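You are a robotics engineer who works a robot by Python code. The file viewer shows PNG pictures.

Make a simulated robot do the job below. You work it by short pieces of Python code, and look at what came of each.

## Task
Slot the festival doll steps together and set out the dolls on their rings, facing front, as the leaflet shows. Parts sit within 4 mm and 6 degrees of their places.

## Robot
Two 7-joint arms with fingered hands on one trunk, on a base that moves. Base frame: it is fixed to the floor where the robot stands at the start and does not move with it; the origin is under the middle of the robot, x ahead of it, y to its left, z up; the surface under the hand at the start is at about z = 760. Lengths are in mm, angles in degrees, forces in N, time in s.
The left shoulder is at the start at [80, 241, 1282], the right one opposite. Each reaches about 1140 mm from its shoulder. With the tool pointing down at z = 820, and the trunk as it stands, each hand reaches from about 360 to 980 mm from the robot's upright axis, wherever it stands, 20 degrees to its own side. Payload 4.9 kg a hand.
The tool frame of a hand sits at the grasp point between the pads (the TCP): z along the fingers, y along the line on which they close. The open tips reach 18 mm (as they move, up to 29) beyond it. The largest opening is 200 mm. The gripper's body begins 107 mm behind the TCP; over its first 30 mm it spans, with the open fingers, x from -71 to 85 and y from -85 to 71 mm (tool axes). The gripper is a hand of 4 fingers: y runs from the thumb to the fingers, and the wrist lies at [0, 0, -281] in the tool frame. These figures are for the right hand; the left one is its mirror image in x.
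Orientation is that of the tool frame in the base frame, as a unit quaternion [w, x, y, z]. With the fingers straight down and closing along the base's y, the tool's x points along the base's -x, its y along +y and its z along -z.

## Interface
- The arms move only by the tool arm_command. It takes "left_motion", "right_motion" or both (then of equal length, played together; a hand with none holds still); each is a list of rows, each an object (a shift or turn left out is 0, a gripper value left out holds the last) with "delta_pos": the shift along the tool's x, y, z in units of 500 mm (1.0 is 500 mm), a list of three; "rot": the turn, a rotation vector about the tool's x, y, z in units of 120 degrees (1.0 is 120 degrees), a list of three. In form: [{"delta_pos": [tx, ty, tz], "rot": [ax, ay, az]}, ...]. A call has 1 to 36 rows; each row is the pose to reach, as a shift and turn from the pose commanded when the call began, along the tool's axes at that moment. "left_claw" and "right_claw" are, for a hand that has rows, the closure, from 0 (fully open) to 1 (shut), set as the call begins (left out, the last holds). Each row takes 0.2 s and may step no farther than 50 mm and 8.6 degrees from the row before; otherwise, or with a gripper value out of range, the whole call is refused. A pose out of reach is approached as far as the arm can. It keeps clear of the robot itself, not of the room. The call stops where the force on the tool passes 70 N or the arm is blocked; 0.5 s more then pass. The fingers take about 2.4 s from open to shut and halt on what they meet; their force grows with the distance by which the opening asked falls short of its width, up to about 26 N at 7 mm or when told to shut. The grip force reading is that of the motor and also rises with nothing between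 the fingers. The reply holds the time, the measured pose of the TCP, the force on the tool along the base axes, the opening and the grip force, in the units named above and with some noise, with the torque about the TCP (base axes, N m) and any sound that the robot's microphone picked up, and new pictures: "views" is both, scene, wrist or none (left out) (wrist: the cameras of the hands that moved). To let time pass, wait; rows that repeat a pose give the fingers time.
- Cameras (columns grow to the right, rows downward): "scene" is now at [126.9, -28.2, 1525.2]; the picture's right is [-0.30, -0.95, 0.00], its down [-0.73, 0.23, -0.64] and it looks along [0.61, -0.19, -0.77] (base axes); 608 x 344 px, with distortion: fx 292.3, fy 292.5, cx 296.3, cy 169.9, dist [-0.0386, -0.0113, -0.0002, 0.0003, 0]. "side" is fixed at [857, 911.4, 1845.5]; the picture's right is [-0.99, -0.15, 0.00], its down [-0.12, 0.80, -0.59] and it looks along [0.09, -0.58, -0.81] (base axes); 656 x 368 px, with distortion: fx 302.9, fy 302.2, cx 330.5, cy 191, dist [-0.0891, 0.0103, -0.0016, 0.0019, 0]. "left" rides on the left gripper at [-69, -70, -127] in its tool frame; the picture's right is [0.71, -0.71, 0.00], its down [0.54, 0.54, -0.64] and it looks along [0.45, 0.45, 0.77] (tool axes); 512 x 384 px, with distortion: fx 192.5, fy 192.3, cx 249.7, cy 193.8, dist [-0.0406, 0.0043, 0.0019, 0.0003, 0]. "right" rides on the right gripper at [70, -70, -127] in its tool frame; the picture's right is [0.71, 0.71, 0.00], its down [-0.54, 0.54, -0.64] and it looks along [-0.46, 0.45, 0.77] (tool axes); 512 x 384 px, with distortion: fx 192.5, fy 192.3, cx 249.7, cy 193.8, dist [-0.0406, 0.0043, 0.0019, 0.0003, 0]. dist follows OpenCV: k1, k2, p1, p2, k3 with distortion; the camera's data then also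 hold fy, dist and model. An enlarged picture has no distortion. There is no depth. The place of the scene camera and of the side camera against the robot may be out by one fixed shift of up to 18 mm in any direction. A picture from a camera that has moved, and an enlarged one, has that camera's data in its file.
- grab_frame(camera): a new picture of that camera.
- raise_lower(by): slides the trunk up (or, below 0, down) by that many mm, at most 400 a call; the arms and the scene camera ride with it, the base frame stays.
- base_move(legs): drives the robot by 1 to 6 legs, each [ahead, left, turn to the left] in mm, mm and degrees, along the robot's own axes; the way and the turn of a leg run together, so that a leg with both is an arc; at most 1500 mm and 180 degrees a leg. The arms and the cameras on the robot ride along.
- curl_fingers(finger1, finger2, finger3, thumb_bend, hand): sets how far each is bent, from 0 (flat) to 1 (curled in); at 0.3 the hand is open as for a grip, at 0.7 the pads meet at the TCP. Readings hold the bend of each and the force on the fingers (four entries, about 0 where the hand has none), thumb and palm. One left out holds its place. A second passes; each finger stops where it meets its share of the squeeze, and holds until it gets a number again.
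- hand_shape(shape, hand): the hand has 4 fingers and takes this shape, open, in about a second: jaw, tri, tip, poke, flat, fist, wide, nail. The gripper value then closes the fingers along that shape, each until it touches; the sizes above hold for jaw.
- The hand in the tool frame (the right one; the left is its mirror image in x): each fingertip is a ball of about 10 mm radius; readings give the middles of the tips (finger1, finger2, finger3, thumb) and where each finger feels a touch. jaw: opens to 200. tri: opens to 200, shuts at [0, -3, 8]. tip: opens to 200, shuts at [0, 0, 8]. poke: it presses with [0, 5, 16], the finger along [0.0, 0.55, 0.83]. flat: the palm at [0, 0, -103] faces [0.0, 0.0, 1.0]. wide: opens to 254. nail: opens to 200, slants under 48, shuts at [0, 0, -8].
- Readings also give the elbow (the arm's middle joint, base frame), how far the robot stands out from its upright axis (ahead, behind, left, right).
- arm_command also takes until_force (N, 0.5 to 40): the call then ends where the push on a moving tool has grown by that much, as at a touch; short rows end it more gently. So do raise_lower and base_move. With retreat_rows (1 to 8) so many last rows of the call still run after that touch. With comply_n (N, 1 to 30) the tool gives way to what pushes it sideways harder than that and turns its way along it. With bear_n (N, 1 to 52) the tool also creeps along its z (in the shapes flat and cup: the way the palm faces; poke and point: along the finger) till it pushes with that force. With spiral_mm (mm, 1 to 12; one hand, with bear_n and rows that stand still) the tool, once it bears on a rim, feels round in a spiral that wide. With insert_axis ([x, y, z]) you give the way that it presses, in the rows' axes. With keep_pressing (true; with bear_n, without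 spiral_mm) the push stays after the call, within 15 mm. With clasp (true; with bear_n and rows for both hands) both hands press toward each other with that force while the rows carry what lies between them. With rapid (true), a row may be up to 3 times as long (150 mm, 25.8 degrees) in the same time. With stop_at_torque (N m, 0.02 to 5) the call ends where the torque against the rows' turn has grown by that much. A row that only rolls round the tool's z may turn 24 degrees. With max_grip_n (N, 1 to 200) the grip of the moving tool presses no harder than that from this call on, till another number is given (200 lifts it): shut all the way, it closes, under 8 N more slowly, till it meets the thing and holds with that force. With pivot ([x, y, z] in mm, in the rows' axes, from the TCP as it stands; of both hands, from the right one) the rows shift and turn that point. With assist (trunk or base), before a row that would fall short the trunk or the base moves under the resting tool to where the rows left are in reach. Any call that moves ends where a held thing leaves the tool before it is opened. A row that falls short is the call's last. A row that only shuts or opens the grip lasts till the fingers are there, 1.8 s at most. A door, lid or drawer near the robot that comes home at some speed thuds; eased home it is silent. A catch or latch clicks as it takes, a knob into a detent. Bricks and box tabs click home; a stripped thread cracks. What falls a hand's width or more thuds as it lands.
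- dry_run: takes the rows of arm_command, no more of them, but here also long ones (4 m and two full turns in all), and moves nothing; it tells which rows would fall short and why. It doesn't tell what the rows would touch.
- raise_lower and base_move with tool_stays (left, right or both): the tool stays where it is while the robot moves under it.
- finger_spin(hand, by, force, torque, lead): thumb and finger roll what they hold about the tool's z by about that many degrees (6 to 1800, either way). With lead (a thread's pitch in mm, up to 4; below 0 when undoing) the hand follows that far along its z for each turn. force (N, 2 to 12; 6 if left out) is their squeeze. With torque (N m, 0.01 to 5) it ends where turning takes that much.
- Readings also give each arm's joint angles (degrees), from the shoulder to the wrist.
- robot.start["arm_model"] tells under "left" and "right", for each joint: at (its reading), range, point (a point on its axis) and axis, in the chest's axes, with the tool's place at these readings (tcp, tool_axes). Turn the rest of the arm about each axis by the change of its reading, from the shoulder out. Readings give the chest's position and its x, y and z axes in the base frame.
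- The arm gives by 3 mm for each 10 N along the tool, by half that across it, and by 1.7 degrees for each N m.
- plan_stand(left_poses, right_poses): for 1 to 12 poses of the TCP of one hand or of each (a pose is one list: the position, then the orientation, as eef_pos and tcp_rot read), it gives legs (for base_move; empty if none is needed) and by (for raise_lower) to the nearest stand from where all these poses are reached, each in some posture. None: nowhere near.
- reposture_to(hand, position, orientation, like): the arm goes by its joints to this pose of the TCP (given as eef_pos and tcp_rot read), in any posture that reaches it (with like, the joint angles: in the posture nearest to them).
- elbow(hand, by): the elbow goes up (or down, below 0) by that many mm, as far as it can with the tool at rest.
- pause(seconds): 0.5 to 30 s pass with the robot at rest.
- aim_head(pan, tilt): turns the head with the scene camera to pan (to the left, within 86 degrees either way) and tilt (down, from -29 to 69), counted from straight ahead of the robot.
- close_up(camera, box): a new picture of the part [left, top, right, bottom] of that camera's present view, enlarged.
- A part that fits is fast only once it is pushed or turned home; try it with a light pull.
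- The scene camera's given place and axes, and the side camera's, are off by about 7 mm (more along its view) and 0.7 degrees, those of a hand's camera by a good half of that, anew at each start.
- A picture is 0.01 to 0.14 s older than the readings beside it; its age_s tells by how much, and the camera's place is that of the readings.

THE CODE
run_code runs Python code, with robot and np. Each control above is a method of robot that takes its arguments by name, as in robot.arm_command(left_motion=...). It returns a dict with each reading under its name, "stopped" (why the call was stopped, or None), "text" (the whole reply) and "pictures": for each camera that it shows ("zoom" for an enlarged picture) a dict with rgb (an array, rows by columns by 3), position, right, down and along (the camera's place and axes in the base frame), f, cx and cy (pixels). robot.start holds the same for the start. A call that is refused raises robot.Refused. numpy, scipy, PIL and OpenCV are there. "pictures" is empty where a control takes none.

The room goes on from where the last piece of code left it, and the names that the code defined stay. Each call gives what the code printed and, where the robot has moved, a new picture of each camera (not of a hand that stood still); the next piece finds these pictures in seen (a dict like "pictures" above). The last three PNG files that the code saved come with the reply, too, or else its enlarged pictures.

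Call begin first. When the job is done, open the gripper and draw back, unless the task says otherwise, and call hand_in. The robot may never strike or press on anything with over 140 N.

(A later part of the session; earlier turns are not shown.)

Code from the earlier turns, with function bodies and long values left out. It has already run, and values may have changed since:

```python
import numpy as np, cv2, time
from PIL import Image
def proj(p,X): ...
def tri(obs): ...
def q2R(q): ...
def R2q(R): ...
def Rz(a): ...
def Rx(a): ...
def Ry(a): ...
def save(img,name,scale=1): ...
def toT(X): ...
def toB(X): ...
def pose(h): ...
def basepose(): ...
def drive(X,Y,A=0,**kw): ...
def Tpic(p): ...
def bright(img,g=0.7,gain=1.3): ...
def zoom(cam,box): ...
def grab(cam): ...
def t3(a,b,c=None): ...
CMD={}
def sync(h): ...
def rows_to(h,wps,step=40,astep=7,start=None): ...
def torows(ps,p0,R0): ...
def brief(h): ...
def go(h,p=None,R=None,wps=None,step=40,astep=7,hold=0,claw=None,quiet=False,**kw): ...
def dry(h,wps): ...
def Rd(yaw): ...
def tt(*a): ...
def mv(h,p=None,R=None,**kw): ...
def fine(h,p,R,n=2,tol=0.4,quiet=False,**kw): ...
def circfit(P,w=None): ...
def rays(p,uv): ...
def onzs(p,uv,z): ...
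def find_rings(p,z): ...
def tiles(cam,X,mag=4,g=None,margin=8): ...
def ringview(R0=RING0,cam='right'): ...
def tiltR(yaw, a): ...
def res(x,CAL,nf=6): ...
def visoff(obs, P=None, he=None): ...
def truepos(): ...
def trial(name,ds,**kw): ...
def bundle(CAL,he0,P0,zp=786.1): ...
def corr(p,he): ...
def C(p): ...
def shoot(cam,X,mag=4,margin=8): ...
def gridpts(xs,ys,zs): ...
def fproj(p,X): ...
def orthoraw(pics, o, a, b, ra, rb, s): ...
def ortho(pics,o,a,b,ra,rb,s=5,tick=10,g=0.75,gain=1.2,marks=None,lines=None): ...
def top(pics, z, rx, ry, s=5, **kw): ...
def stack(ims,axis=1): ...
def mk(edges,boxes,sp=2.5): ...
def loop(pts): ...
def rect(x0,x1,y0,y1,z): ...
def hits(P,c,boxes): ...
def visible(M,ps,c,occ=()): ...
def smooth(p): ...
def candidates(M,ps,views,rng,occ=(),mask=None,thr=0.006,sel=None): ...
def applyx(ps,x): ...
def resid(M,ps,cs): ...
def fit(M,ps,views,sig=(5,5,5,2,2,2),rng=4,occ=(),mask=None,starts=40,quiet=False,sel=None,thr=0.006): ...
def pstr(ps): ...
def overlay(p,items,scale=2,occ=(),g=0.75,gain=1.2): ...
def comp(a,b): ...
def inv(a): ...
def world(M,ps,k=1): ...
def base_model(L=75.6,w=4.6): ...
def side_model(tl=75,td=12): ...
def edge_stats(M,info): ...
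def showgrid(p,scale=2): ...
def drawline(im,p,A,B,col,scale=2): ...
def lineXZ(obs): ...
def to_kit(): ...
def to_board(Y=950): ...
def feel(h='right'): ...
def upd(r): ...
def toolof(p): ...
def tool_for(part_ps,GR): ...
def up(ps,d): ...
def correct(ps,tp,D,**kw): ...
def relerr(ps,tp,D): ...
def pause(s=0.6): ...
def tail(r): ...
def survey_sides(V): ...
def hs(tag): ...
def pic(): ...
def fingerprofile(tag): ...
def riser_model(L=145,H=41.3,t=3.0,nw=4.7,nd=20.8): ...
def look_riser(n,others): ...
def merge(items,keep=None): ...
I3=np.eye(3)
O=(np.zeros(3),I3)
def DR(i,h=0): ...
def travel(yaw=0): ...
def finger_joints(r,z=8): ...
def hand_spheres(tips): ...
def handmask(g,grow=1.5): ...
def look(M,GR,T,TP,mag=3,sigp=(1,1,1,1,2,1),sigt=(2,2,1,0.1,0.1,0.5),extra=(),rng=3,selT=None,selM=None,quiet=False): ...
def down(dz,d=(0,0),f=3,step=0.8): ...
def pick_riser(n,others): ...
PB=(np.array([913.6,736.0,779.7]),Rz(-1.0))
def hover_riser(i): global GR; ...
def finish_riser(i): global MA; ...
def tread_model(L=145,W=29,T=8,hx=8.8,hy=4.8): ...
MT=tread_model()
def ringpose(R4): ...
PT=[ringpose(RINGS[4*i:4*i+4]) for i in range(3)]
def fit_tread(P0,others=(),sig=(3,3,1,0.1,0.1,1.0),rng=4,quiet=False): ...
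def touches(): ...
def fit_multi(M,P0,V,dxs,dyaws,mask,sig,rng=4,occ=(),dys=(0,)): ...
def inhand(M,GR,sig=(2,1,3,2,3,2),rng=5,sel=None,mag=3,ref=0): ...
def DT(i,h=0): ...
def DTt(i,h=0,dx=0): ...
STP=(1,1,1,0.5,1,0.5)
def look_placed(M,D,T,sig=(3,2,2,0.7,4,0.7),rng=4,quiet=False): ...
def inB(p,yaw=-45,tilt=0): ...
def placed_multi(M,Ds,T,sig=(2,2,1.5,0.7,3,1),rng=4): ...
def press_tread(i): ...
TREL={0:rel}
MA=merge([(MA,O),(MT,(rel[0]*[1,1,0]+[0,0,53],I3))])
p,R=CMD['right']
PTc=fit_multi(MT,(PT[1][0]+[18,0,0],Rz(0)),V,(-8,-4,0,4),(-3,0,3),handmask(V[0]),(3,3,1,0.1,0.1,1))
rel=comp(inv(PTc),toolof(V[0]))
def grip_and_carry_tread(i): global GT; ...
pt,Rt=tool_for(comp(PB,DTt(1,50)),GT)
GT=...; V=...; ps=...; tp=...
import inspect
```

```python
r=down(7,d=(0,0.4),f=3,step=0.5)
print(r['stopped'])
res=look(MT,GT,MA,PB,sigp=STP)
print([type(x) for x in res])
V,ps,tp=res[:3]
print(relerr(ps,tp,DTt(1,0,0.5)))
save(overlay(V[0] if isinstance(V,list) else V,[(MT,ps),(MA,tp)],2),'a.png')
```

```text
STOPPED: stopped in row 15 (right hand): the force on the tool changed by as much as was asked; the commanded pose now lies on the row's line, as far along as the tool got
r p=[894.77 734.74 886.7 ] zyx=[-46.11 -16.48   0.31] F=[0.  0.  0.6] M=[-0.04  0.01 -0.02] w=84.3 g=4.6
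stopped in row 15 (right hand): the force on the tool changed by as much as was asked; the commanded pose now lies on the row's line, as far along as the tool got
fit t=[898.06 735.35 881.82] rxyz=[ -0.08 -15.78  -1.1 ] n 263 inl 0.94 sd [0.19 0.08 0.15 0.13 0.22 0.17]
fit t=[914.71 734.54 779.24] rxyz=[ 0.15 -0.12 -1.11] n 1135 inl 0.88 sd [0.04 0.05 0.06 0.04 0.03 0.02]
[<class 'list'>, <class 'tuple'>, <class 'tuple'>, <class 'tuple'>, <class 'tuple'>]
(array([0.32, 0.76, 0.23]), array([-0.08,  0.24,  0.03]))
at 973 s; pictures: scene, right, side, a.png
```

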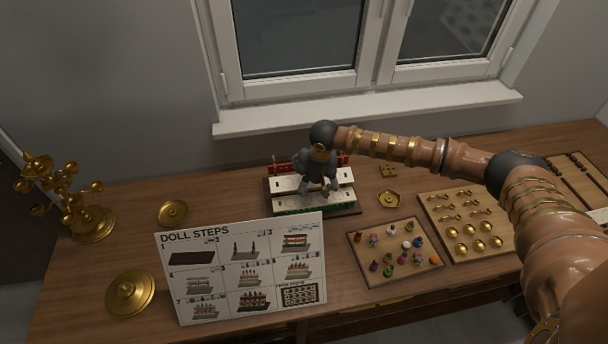

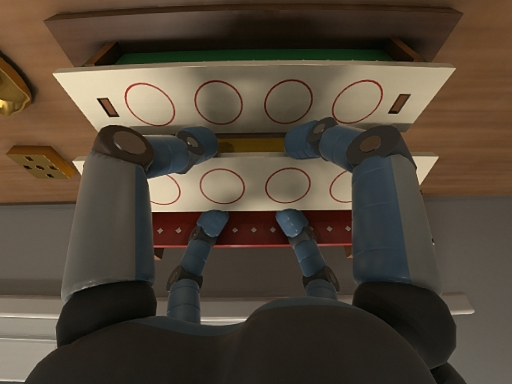

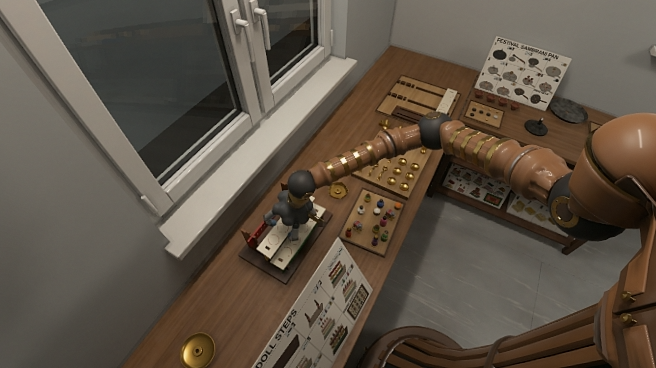

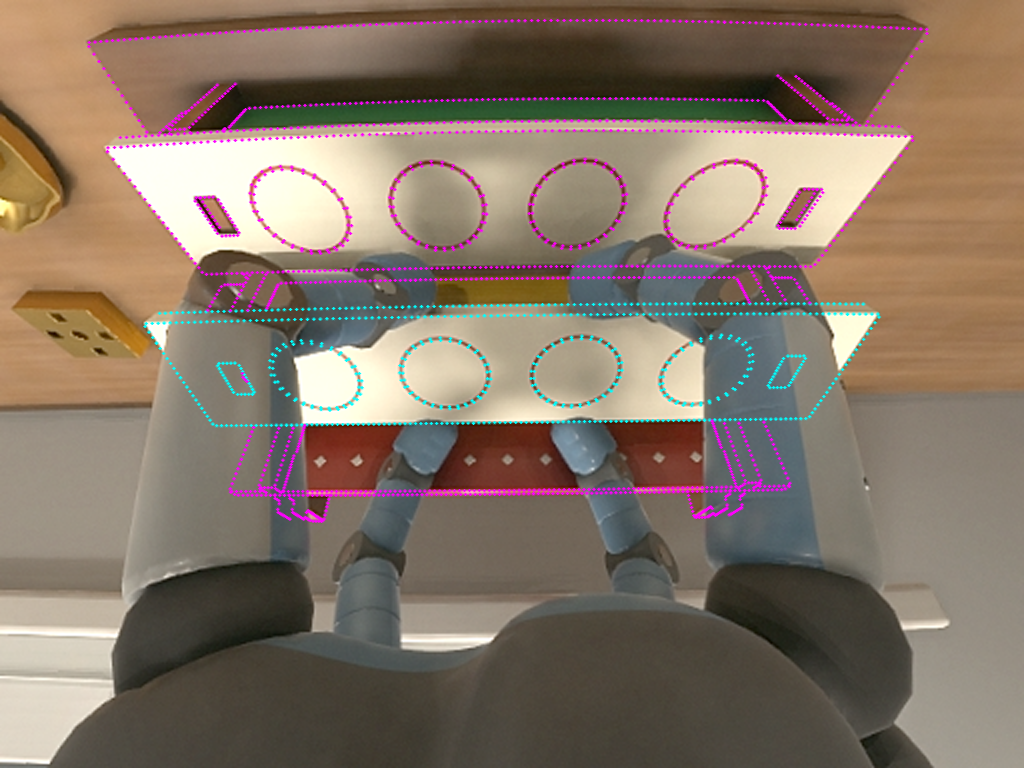

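```python
r=down(0.8,d=(0,-0.8),f=4,step=0.5)
res=look(MT,GT,MA,PB,sigp=STP)
V,ps,tp=res[:3]
print(relerr(ps,tp,DTt(1,0,0.5)))
```

```text
r p=[894.37 734.06 886.4 ] zyx=[-46.11 -16.48   0.31] F=[0.14 0.79 1.7 ] M=[-0.01 -0.05  0.02] w=84.3 g=5.0
fit t=[897.59 735.4  883.08] rxyz=[ -0.07 -15.95  -0.98] n 262 inl 0.96 sd [0.19 0.08 0.15 0.13 0.21 0.17]
fit t=[914.51 734.95 780.43] rxyz=[ 0.2  -0.12 -0.95] n 1138 inl 0.88 sd [0.04 0.05 0.06 0.04 0.04 0.02]
(array([0.09, 0.53, 0.37]), array([-0.14,  0.07,  0.01]))
at 975 s; pictures: scene, side, 1582_zoom.png, 1583_zoom.png, 1584_zoom.png
```

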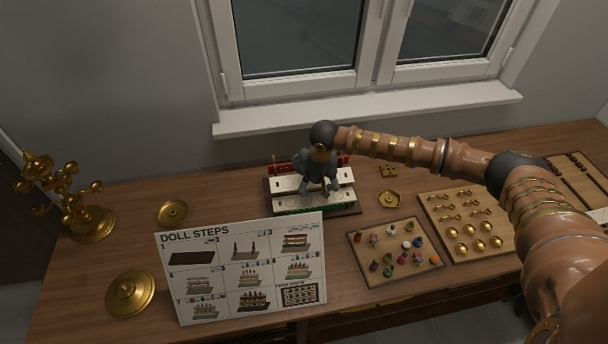

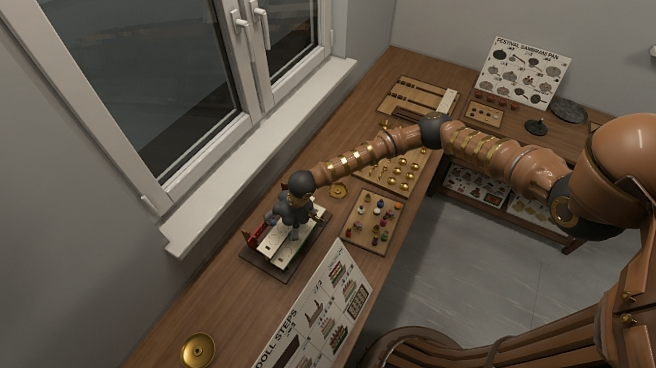

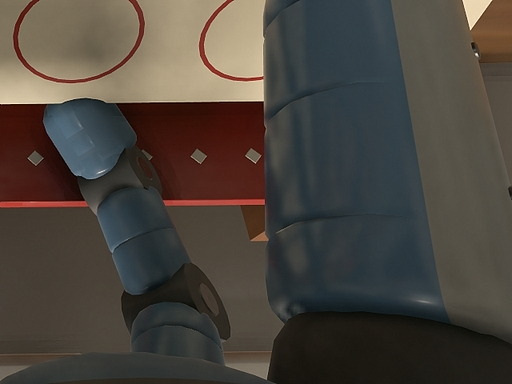

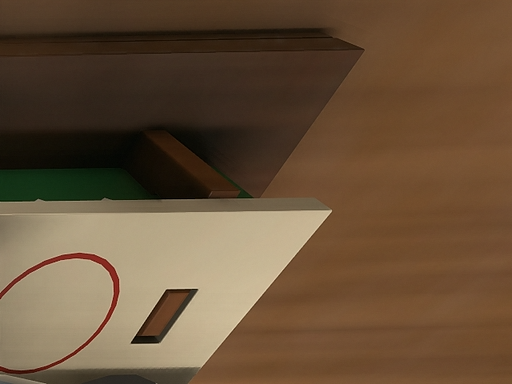

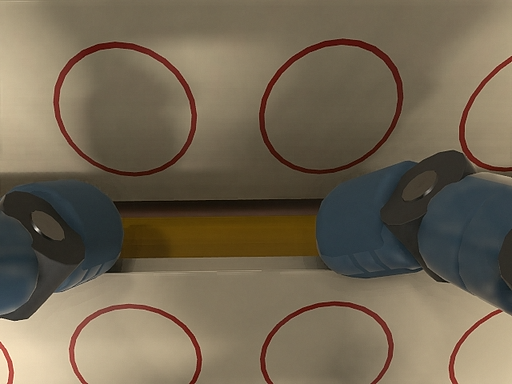

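```python
p,R=CMD['right']
go('right',p+[0,-0.5,0],R,step=0.5,hold=2)
res=look(MT,GT,MA,PB,sigp=STP); V,ps,tp=res[:3]; print(relerr(ps,tp,DTt(1,0,0.5)))
go('right',claw=0.525,hold=4); pause(0.5); feel()
V,rel,tp,tb=placed_multi(MT,[DTt(1,0,0.5)],MA)
save(overlay(V[0],[(MT,comp(tp,rel)),(MA,tp)],2),'a.png')
```

```text
r p=[895.87 734.93 886.9 ] zyx=[-46.11 -16.48   0.31] F=[-1.5   0.31  2.3 ] M=[ 0.01  0.01 -0.04] w=84.3 g=5.2
fit t=[897.81 735.45 883.  ] rxyz=[ -0.09 -15.88  -0.99] n 262 inl 0.95 sd [0.19 0.08 0.15 0.13 0.21 0.17]
fit t=[914.44 734.97 780.41] rxyz=[ 0.19 -0.1  -0.95] n 1134 inl 0.88 sd [0.04 0.05 0.06 0.04 0.03 0.02]
(array([0.33, 0.55, 0.24]), array([-0.15,  0.12, -0.  ]))
r p=[896.39 734.37 885.9 ] zyx=[-46.11 -16.48   0.31] F=[ 0.62  0.33 -0.9 ] M=[0.02 0.01 0.  ] w=94.2 g=0.2
r p=[896.39 734.37 885.9 ] zyx=[-46.11 -16.48   0.31] F=[ 0.07 -0.19 -0.3 ] M=[ 0.03 -0.03 -0.04] w=94.2 g=0.0 tips [[55.1, -1.3, 7.8], [-0.8, 54.9, 7.4], [-55.1, 1.8, 7.4], [-0.4, -56.1, 8.2]] ff [0.0, 0.2, 0.4, 0.0, 0.0, 0.0] touch [None, None, [-81.1, 9.1, -9.1], None]
part in board frame t=[-16.75   0.63 103.21] rxyz=[ -0.01 -15.9    0.03] inl 0.97
BEST t=[-16.75   0.63 103.21] rxyz=[ -0.01 -15.9    0.03] inl 0.97 tool [-17.73  -2.55 105.94]
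at 979 s; pictures: scene, right, side, a.png
```

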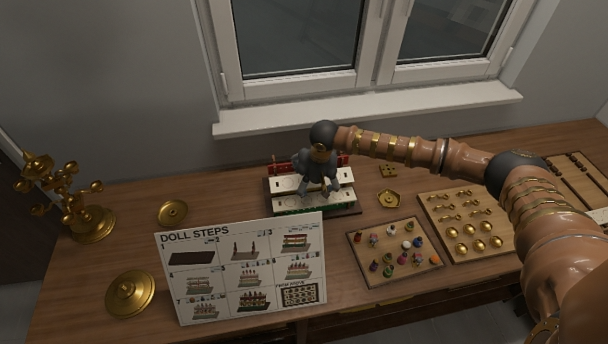

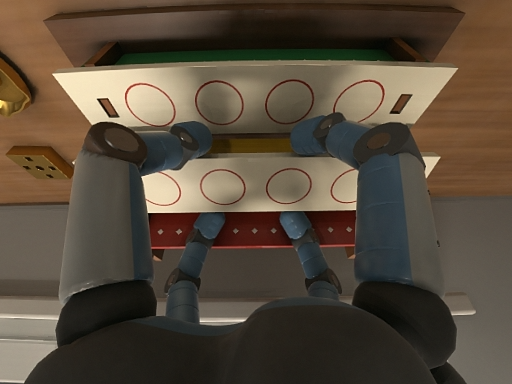

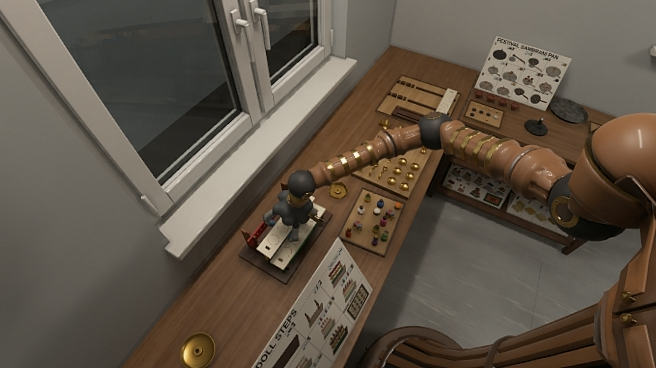

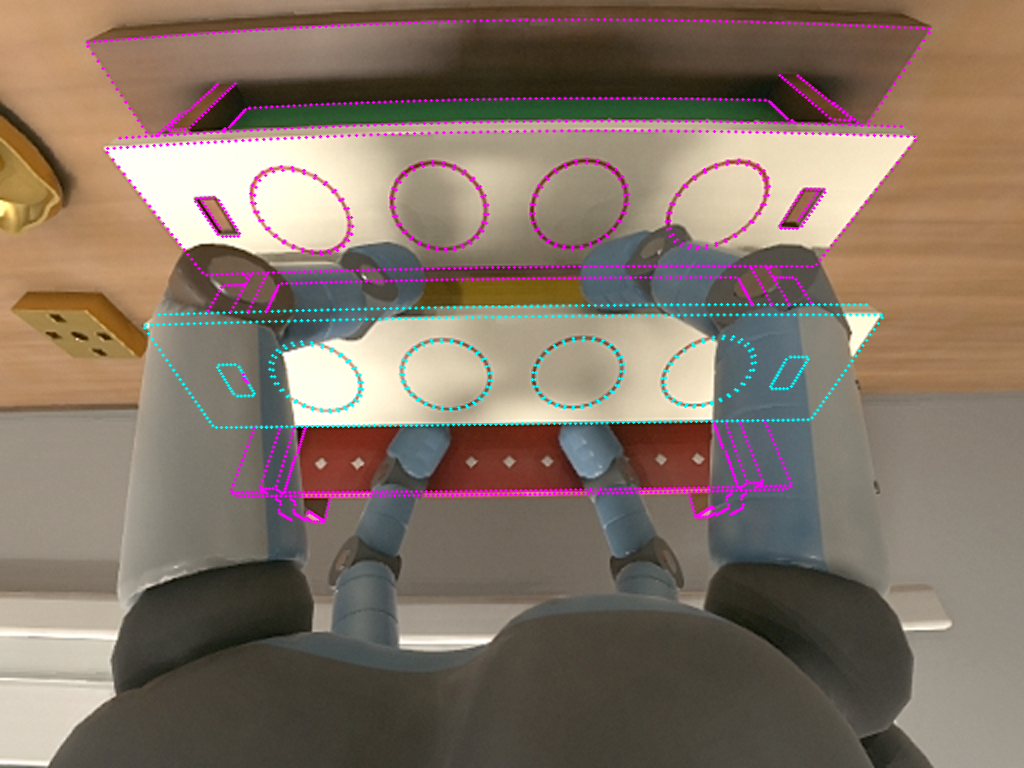

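```python
go('right',claw=0.507,hold=4); pause(0.5); feel()
p,R=CMD['right']
r=go('right',p-R[:,2]*22,R,step=1.5); feel()
p,R=CMD['right']
r=go('right',p-R[:,2]*50,R,step=6)
V,rel,tp,tb=placed_multi(MT,[DTt(1,0,0.5)],MA)
save(overlay(V[0],[(MT,comp(tp,rel)),(MA,tp)],2),'a.png')
```

```text
r p=[895.94 734.42 886.  ] zyx=[-46.1  -16.51   0.43] F=[-3.13 -0.18  0.4 ] M=[ 0.03 -0.08  0.04] w=98.8 g=0.1
r p=[895.91 734.52 886.  ] zyx=[-46.1  -16.51   0.43] F=[-3.14 -0.72 -0.1 ] M=[ 0.01 -0.05  0.09] w=98.7 g=0.0 tips [[58.0, 0.1, 7.1], [-0.7, 60.3, 9.0], [-59.2, -0.5, 8.0], [0.2, -57.3, 7.5]] ff [0.0, 2.0, 0.6, 0.0, 0.0, 0.0] touch [None, [-6.1, 83.8, -9.0], [-84.5, 7.1, -9.6], None]
r p=[892.19 733.91 907.1 ] zyx=[-46.21 -16.48   0.3 ] F=[-0.78  0.67 -0.7 ] M=[-0.    0.01  0.02] w=98.7 g=0.0
r p=[892.19 733.91 907.1 ] zyx=[-46.21 -16.48   0.3 ] F=[-0.78  0.67 -0.7 ] M=[-0.    0.01  0.02] w=98.7 g=0.0 tips [[58.0, 0.1, 7.1], [0.5, 58.6, 7.9], [-59.2, -0.5, 8.0], [0.2, -57.3, 7.5]] ff [0.1, 0.0, 0.1, 0.1, 0.0, 0.1] touch None
r p=[877.12 731.19 954.4 ] zyx=[-46.22 -16.59   0.27] F=[-0.5   1.09  0.  ] M=[-0.01  0.02  0.02] w=98.7 g=0.1
part in board frame t=[-16.35   0.52 102.96] rxyz=[  0.05 -15.97   0.06] inl 0.88
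BEST t=[-16.35   0.52 102.97] rxyz=[  0.05 -15.97   0.06] inl 0.88 tool [-38.59  -4.07 175.58]
at 987 s; pictures: scene, right, side, a.png
```

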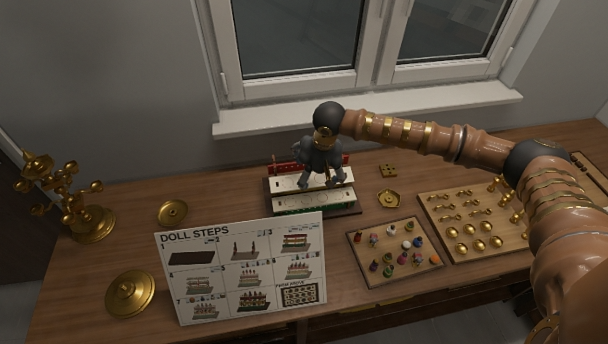

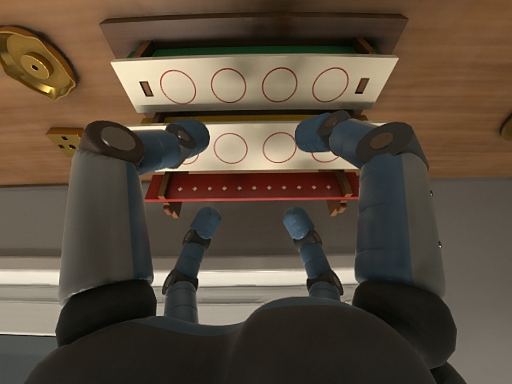

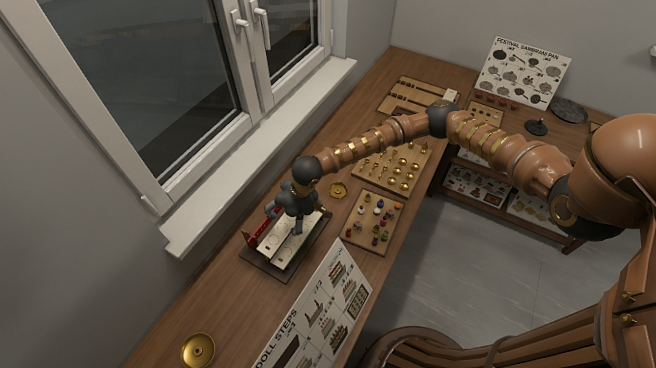

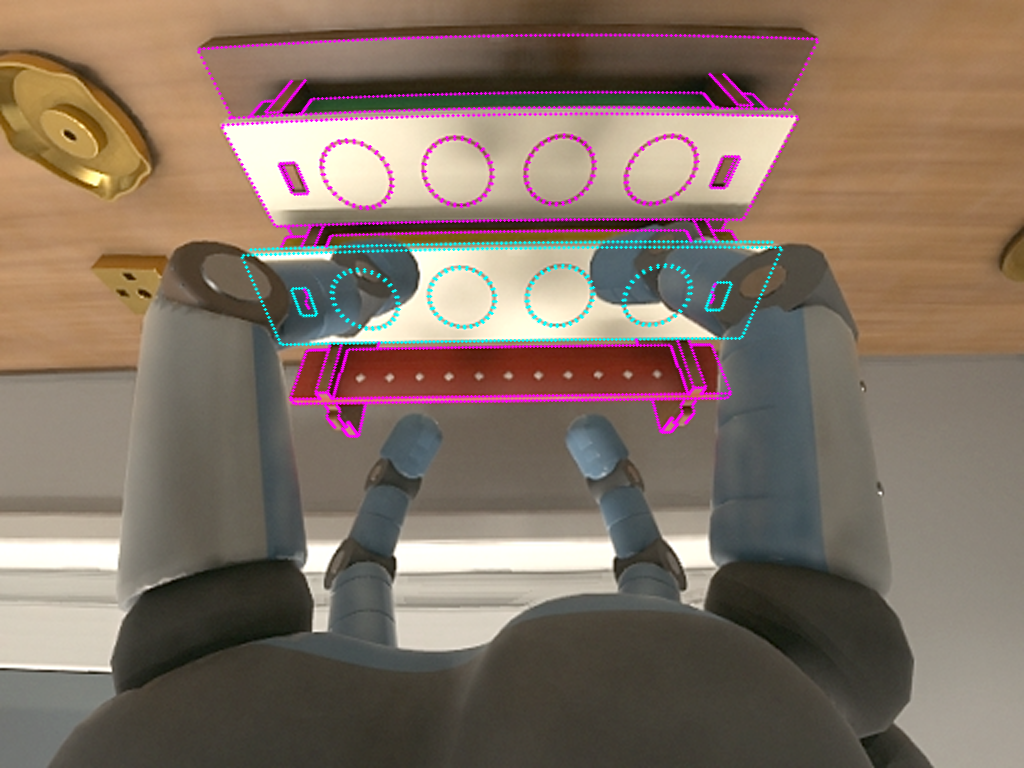

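```python
go('right',*inB([-95+62,0,125+45+10],-45),step=10,claw=0.78,hold=4)
go('right',*inB([-148+62,0,125+45+10],46.5),step=10,hold=1)
fine('right',*inB([-148+62,0,85+45],46.5),n=1,step=10)
r=go('right',*inB([-148+62,0,54+45],46.5),step=3,until_force=4); pause(0.5); feel()
V,rel,tp,tb=placed_multi(MT,[DTt(1,0,0.5)],MA)
print(pstr(tb))
save(overlay(V[0],[(MT,comp(tp,rel)),(MA,tp)],2),'a.png')
```

```text
r p=[882.06 735.43 960.  ] zyx=[-46.23  -0.28   0.17] F=[-0.13  0.06  0.4 ] M=[ 0.02  0.02 -0.01] w=42.9 g=0.1
r p=[829.1  735.63 959.  ] zyx=[45.29 -0.03  0.16] F=[ 0.3  -0.53 -0.5 ] M=[-0.    0.01 -0.01] w=42.9 g=0.0
r p=[827.05 737.76 909.9 ] zyx=[45.88 -0.1   0.06] F=[0.45 0.8  0.7 ] M=[ 0.02 -0.02  0.  ] w=42.9 g=0.1
r p=[829.99 737.87 880.1 ] zyx=[45.88 -0.1   0.06] F=[-0.23 -0.83  0.1 ] M=[-0.03 -0.02 -0.03] w=42.9 g=0.1
r p=[830.12 737.81 880.2 ] zyx=[45.88 -0.1   0.06] F=[-1.03 -0.69  0.2 ] M=[0.   0.   0.01] w=42.9 g=0.2 tips [[30.7, -0.4, 8.4], [0.3, 32.0, 8.0], [-31.1, 0.6, 8.3], [-0.2, -31.6, 8.3]] ff [0.0, 0.0, 0.0, 0.0, 0.0, 0.1] touch None
part in board frame t=[-16.45   0.43 103.28] rxyz=[  0.07 -15.92   0.03] inl 0.99
BEST t=[-16.45   0.43 103.28] rxyz=[  0.07 -15.92   0.03] inl 0.99 tool [-86.06   0.84 100.07]
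t=[-86.06   0.84 100.07] rxyz=[-71.36 165.13  -0.06]
at 999 s; pictures: scene, right, side, a.png
```

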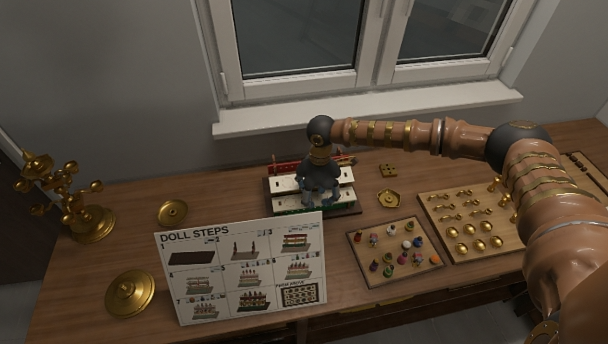

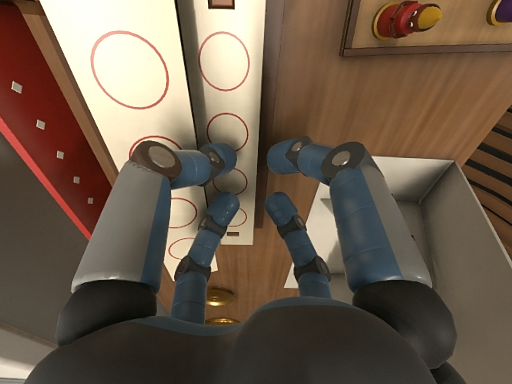

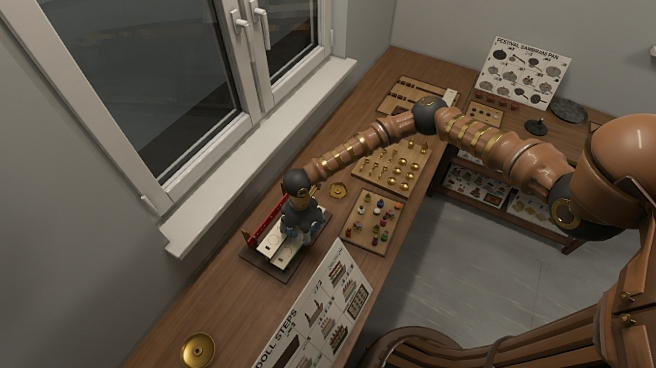

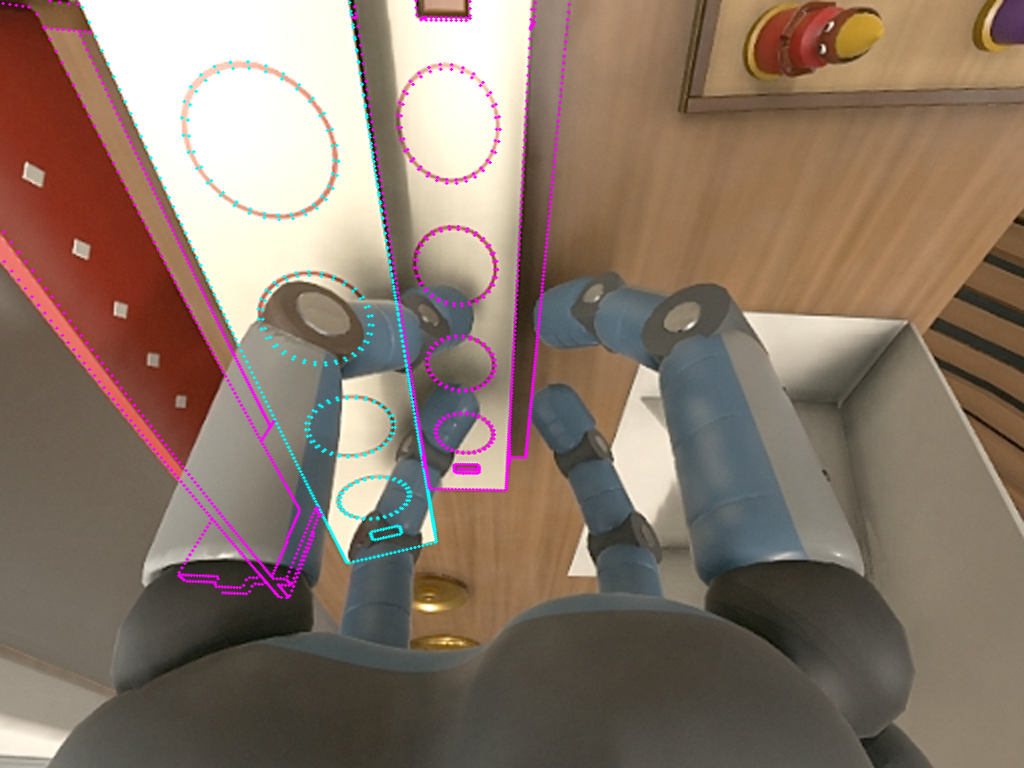

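```python
off=tb[0]-np.array([-86,0,99.])
print(off)
def tgt(x,z): return inB(np.array([x,0,z])-off,46.5)
r=go('right',*tgt(-77,99),step=1.0,until_force=3.5); pause(0.5); feel()
r=go('right',*tgt(-70,101.7),step=0.7,until_force=3.5); pause(0.5); feel()
Ds=[DTt(1,0,0.5),(np.array([-12,0,103.]),Ry(-12)),(np.array([-7,0,102.5]),Ry(-9)),(np.array([-3,0,101.]),Ry(-6)),DT(1)]
V,rel,tp,tb=placed_multi(MT,Ds,MA)
save(overlay(V[0],[(MT,comp(tp,rel)),(MA,tp)],2),'a.png')
```

```text
[-0.06  0.84  1.07]
r p=[836.86 736.54 879.1 ] zyx=[45.88 -0.19  0.12] F=[-2.62 -0.1   2.3 ] M=[ 0.01 -0.1   0.05] w=43.0 g=0.0
r p=[836.99 736.48 879.2 ] zyx=[45.88 -0.23  0.28] F=[-2.16  0.38  1.1 ] M=[ 0.02 -0.12  0.07] w=46.1 g=1.0 tips [[30.7, -0.4, 8.4], [0.3, 32.0, 8.0], [-30.7, 0.9, 8.3], [0.3, -31.8, 7.0]] ff [0.1, 0.1, 3.5, 0.0, 0.0, 0.0] touch [None, None, [-46.3, -5.2, 4.0], None]
STOPPED: stopped in row 11 (right hand): the force on the tool changed by as much as was asked; the commanded pose now lies on the row's line, as far along as the tool got
r p=[842.05 736.3  880.8 ] zyx=[45.77 -0.19  0.12] F=[-1.04 -1.23  1.3 ] M=[ 0.05 -0.09  0.04] w=44.1 g=0.1
r p=[842.05 736.3  880.7 ] zyx=[45.77 -0.19  0.12] F=[-0.4  -0.36  1.5 ] M=[ 0.01 -0.02  0.02] w=44.0 g=0.1 tips [[30.7, -0.4, 8.4], [0.3, 32.0, 8.0], [-31.8, -0.9, 8.5], [-0.1, -31.3, 7.6]] ff [0.1, 0.1, 1.3, 0.0, 0.0, 0.0] touch [None, None, [-49.2, -5.9, 3.6], None]
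part in board frame t=[-14.16   1.81 102.7 ] rxyz=[ -0.12 -15.17  -0.06] inl 0.25
BEST t=[ -6.12   1.7  103.49] rxyz=[  0.18 -10.93   0.05] inl 0.89 tool [-72.29  -0.55 100.96]
at 1006 s; pictures: scene, right, side, a.png
```

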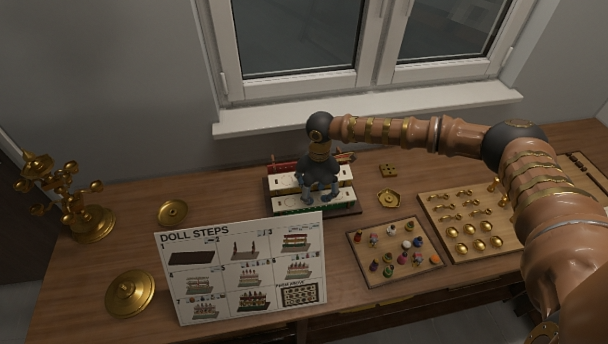

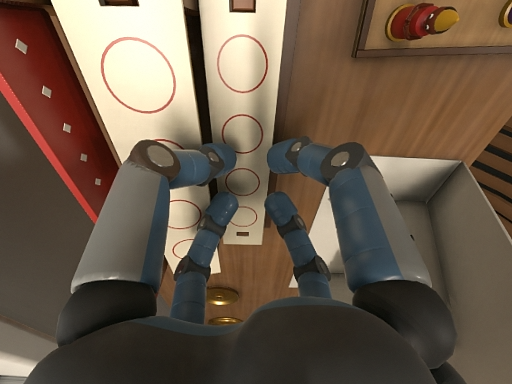

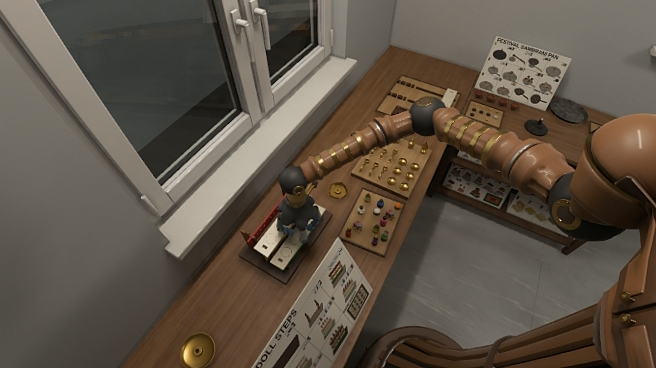

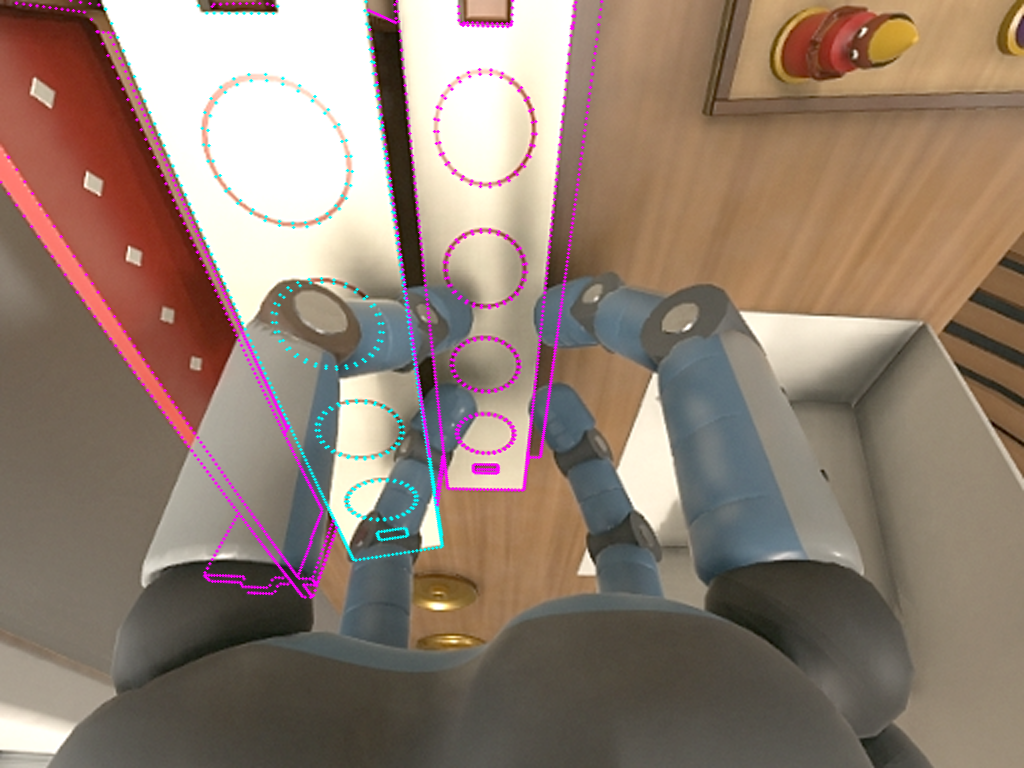

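```python
p,R=CMD['right']
r=go('right',p+PB[1]@np.array([3.0,-2.0,1.5]),R,step=0.6,until_force=3.5); pause(0.5); feel()
Ds=[(np.array([-5,1,103.]),Ry(-10)),(np.array([-3,1,103.]),Ry(-8.5)),(np.array([-2,1,101.]),Ry(-5)),DT(1)]
V,rel,tp,tb=placed_multi(MT,Ds,MA)
save(overlay(V[0],[(MT,comp(tp,rel)),(MA,tp)],2),'a.png')
```

```text
r p=[845.47 735.1  882.1 ] zyx=[45.65 -0.1   0.06] F=[0.41 0.04 0.1 ] M=[-0.   -0.02 -0.02] w=43.6 g=0.1
r p=[845.47 735.1  882.1 ] zyx=[45.65 -0.1   0.06] F=[ 0.54 -0.02  0.7 ] M=[-0.    0.01 -0.03] w=43.6 g=0.1 tips [[30.7, -0.4, 8.4], [0.3, 32.0, 8.0], [-31.8, -0.7, 8.8], [-0.1, -31.3, 7.6]] ff [0.1, 0.1, 0.0, 0.0, 0.0, 0.1] touch None
part in board frame t=[ -2.85   0.84 103.95] rxyz=[ -0.03 -14.74   0.02] inl 0.61
BEST t=[-0.44  0.59 98.75] rxyz=[0.08 0.52 0.06] inl 0.99 tool [-69.25  -1.43 101.97]
at 1008 s; pictures: scene, side, a.png
```

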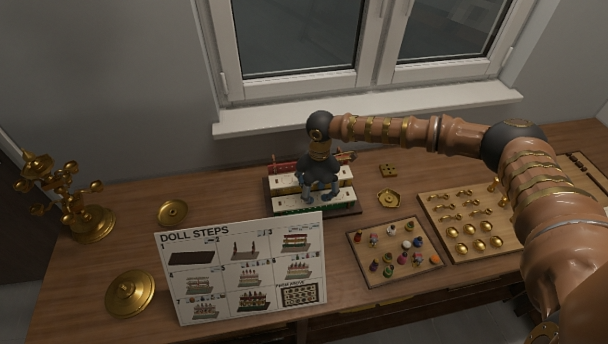

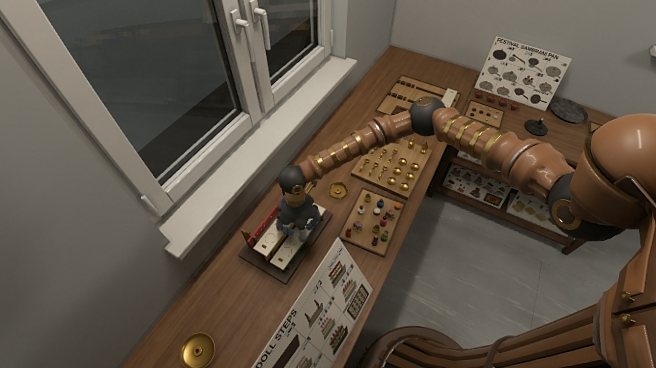

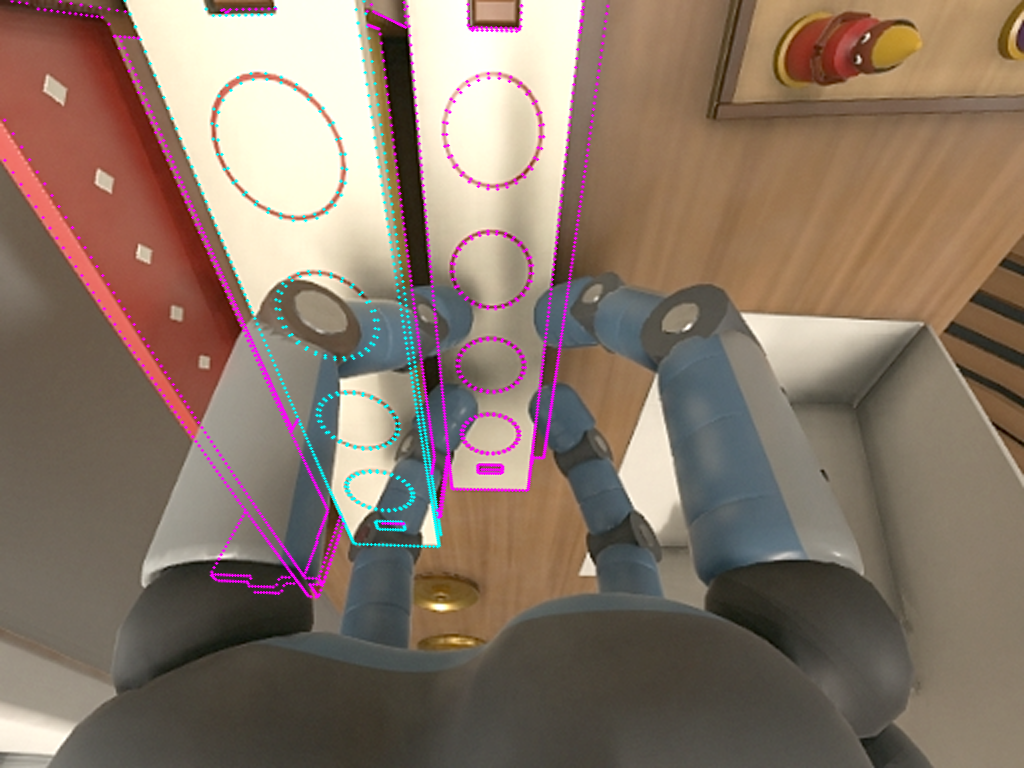

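```python
p,R=CMD['right']
go('right',p+PB[1]@np.array([-9.0,0,0]),R,step=2)
go('right',*inB([-78,0,175],46.5),step=8)
go('right',*inB([-50,0,185],-45),step=8,claw=0.88,hold=2)
V,rel,tp=press_tread(1)
print(pstr(rel))
```

```text
r p=[836.71 736.06 882.1 ] zyx=[45.65 -0.1   0.06] F=[ 0.49 -0.46  0.5 ] M=[ 0.01 -0.02 -0.01] w=43.6 g=0.0
r p=[834.87 738.48 955.3 ] zyx=[45.29 -0.12 -0.19] F=[-0.09  0.82 -0.4 ] M=[-0.    0.03  0.02] w=43.6 g=0.0
r p=[864.13 736.46 964.  ] zyx=[-46.17   0.22   0.05] F=[-0.27 -0.42  0.3 ] M=[ 0.04  0.   -0.01] w=24.5 g=0.1
STOPPED: stopped in row 16 (right hand): the force on the tool changed by as much as was asked; the commanded pose now lies on the row's line, as far along as the tool got
r p=[907.88 736.42 897.6 ] zyx=[-46.17   0.    -0.  ] F=[-1.04 -0.06  1.2 ] M=[-0.01  0.07 -0.01] w=24.4 g=0.0
[0.1, 0.1, 0.1, 0.1, 1.7, 0.1] [None, None, None, [891.0, 720.5, 878.8]]
fit t=[914.42 737.31 778.28] rxyz=[ 0.03 -0.07 -0.98] n 1494 inl 0.90 sd [0.03 0.04 0.07 0.04 0.03 0.01]
fit t=[914.15 738.02 876.17] rxyz=[ 0.1   0.44 -0.96] n 526 inl 0.95 sd [0.06 0.07 0.23 0.15 0.24 0.04]
part in board frame t=[-0.17  0.76 97.89] rxyz=[0.06 0.51 0.02] inl 0.95
t=[-0.17  0.76 97.89] rxyz=[0.06 0.51 0.02]
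at 1029 s; pictures: scene, right, side, a.png
```

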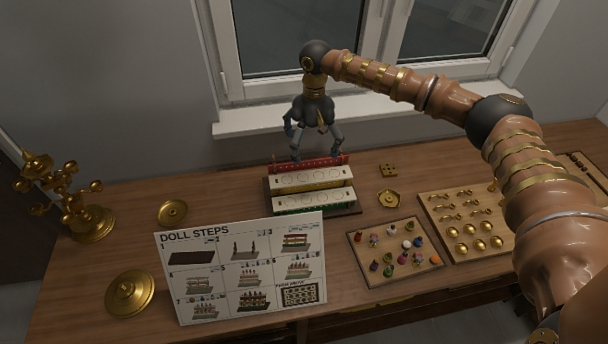

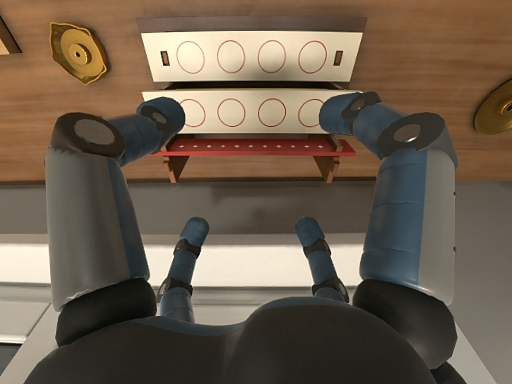

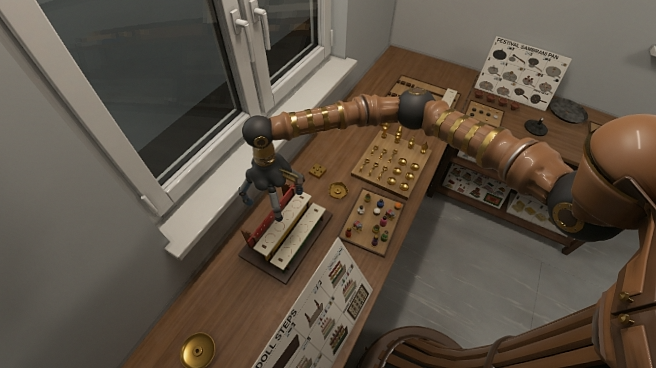

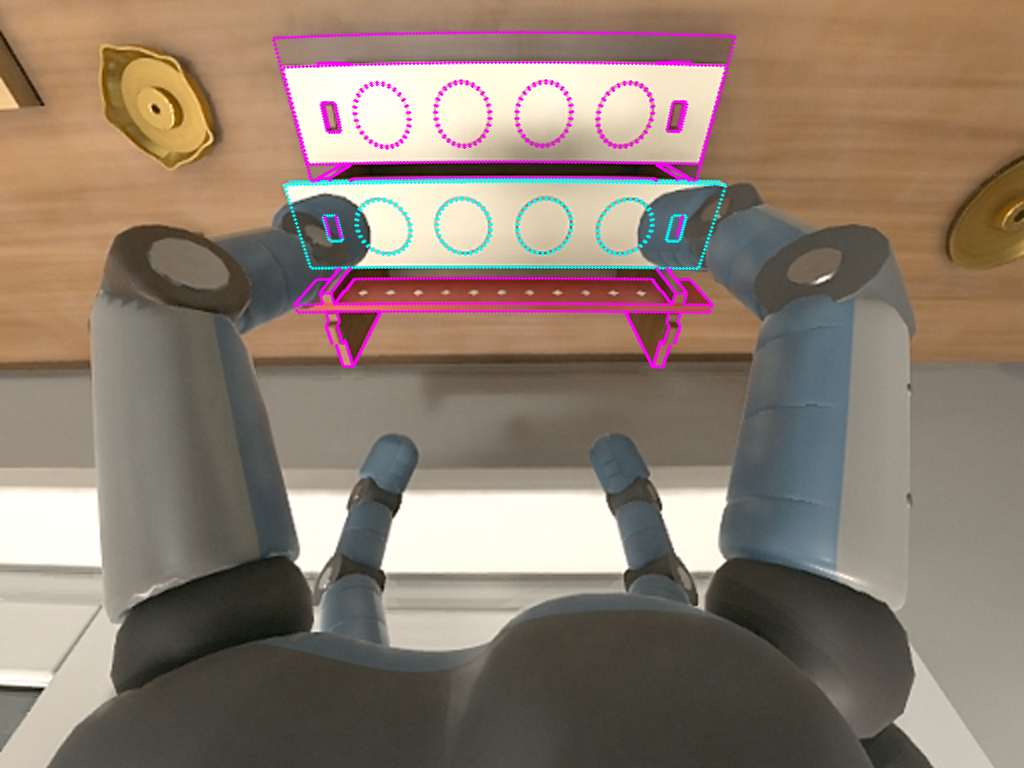

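```python
TREL[1]=rel; MA=merge([(MA,O),(MT,(rel[0]*[1,1,0]+[0,0,98],I3))])
travel(-45); to_kit()
print(PT)
sync('right')
go('right',wps=[([600,-330,1100],Rd(-45)),([600,-367,950],Rd(-45))],step=20,hold=2,claw=0.3)
g=grab('right'); save(np.array(Image.fromarray(g['rgb']).resize((1024,768),Image.LANCZOS)),'a.png')
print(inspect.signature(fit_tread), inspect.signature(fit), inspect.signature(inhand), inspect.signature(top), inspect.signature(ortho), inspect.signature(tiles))
```

```text
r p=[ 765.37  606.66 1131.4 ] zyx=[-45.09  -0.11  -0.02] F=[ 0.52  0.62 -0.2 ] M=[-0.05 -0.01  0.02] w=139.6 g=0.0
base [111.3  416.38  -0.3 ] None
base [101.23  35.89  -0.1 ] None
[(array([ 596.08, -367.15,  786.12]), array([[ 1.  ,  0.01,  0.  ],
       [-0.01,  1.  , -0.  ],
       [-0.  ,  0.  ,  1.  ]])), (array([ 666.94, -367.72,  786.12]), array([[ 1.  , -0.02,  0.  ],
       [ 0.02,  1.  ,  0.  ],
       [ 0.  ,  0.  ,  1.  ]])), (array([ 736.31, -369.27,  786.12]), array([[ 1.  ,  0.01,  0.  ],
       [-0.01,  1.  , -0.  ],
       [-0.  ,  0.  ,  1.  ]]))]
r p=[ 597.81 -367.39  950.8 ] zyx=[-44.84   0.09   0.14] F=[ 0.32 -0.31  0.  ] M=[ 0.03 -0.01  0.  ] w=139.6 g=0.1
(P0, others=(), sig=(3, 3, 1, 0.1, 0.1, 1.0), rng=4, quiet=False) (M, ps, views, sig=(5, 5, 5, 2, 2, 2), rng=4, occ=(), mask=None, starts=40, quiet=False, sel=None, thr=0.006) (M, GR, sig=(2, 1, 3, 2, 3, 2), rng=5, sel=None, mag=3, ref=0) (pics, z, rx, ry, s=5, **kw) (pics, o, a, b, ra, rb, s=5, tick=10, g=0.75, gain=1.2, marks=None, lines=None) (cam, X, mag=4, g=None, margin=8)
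at 1044 s; pictures: scene, right, left, side, a.png
```

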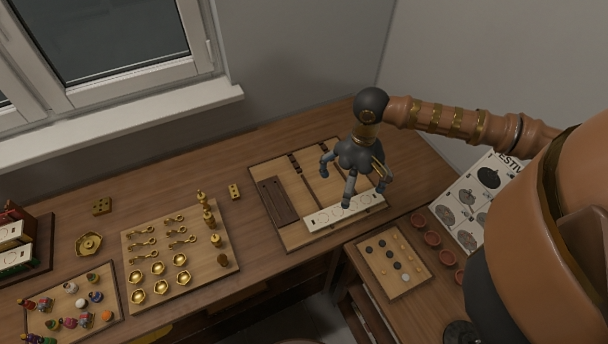

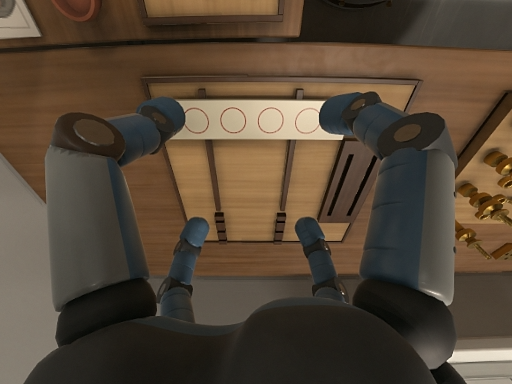

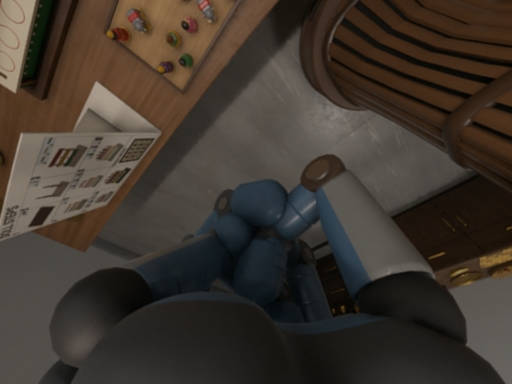

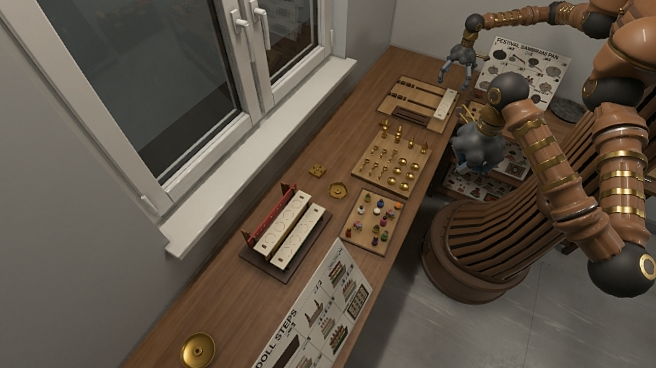

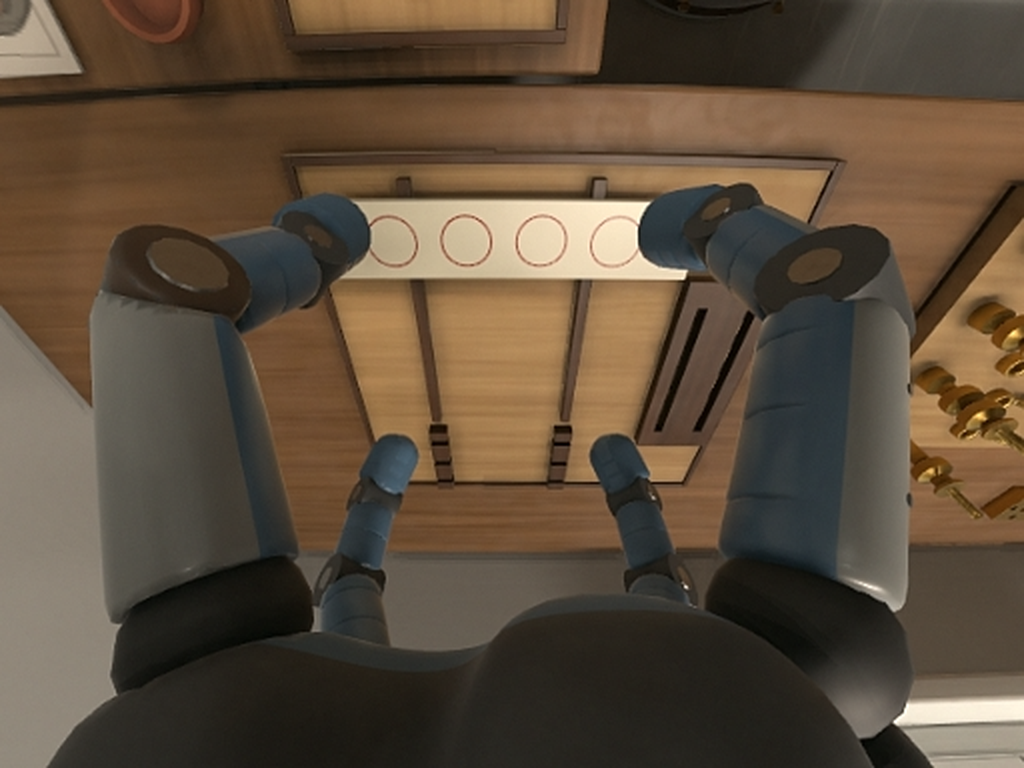

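```python
pts=np.array([[x,y,775] for x in (530,560,600,640) for y in (-470,-400,-330,-260)],float)
Va=shoot('right',pts,4)
res=fit_tread(PT[0]); print(type(res))
go('right',[640,-367,880],Rd(-45),step=10,hold=2)
Vb=shoot('right',pts,4)
a=top(Va,768,(520,640),(-450,-290),s=5); b=top(Vb,768,(520,640),(-450,-290),s=5)
save(stack([a,b]),'a.png')
```

```text
fit t=[ 595.95 -366.95  784.66] rxyz=[ 0.    0.04 -0.48] n 513 inl 0.94 sd [0.08 0.07 0.28 0.09 0.1  0.04]
<class 'tuple'>
r p=[ 639.47 -364.9   880.3 ] zyx=[-44.93   0.09   0.14] F=[-0.27  0.75  0.1 ] M=[0.02 0.01 0.01] w=139.6 g=0.1
at 1047 s; pictures: scene, right, side, a.png
```

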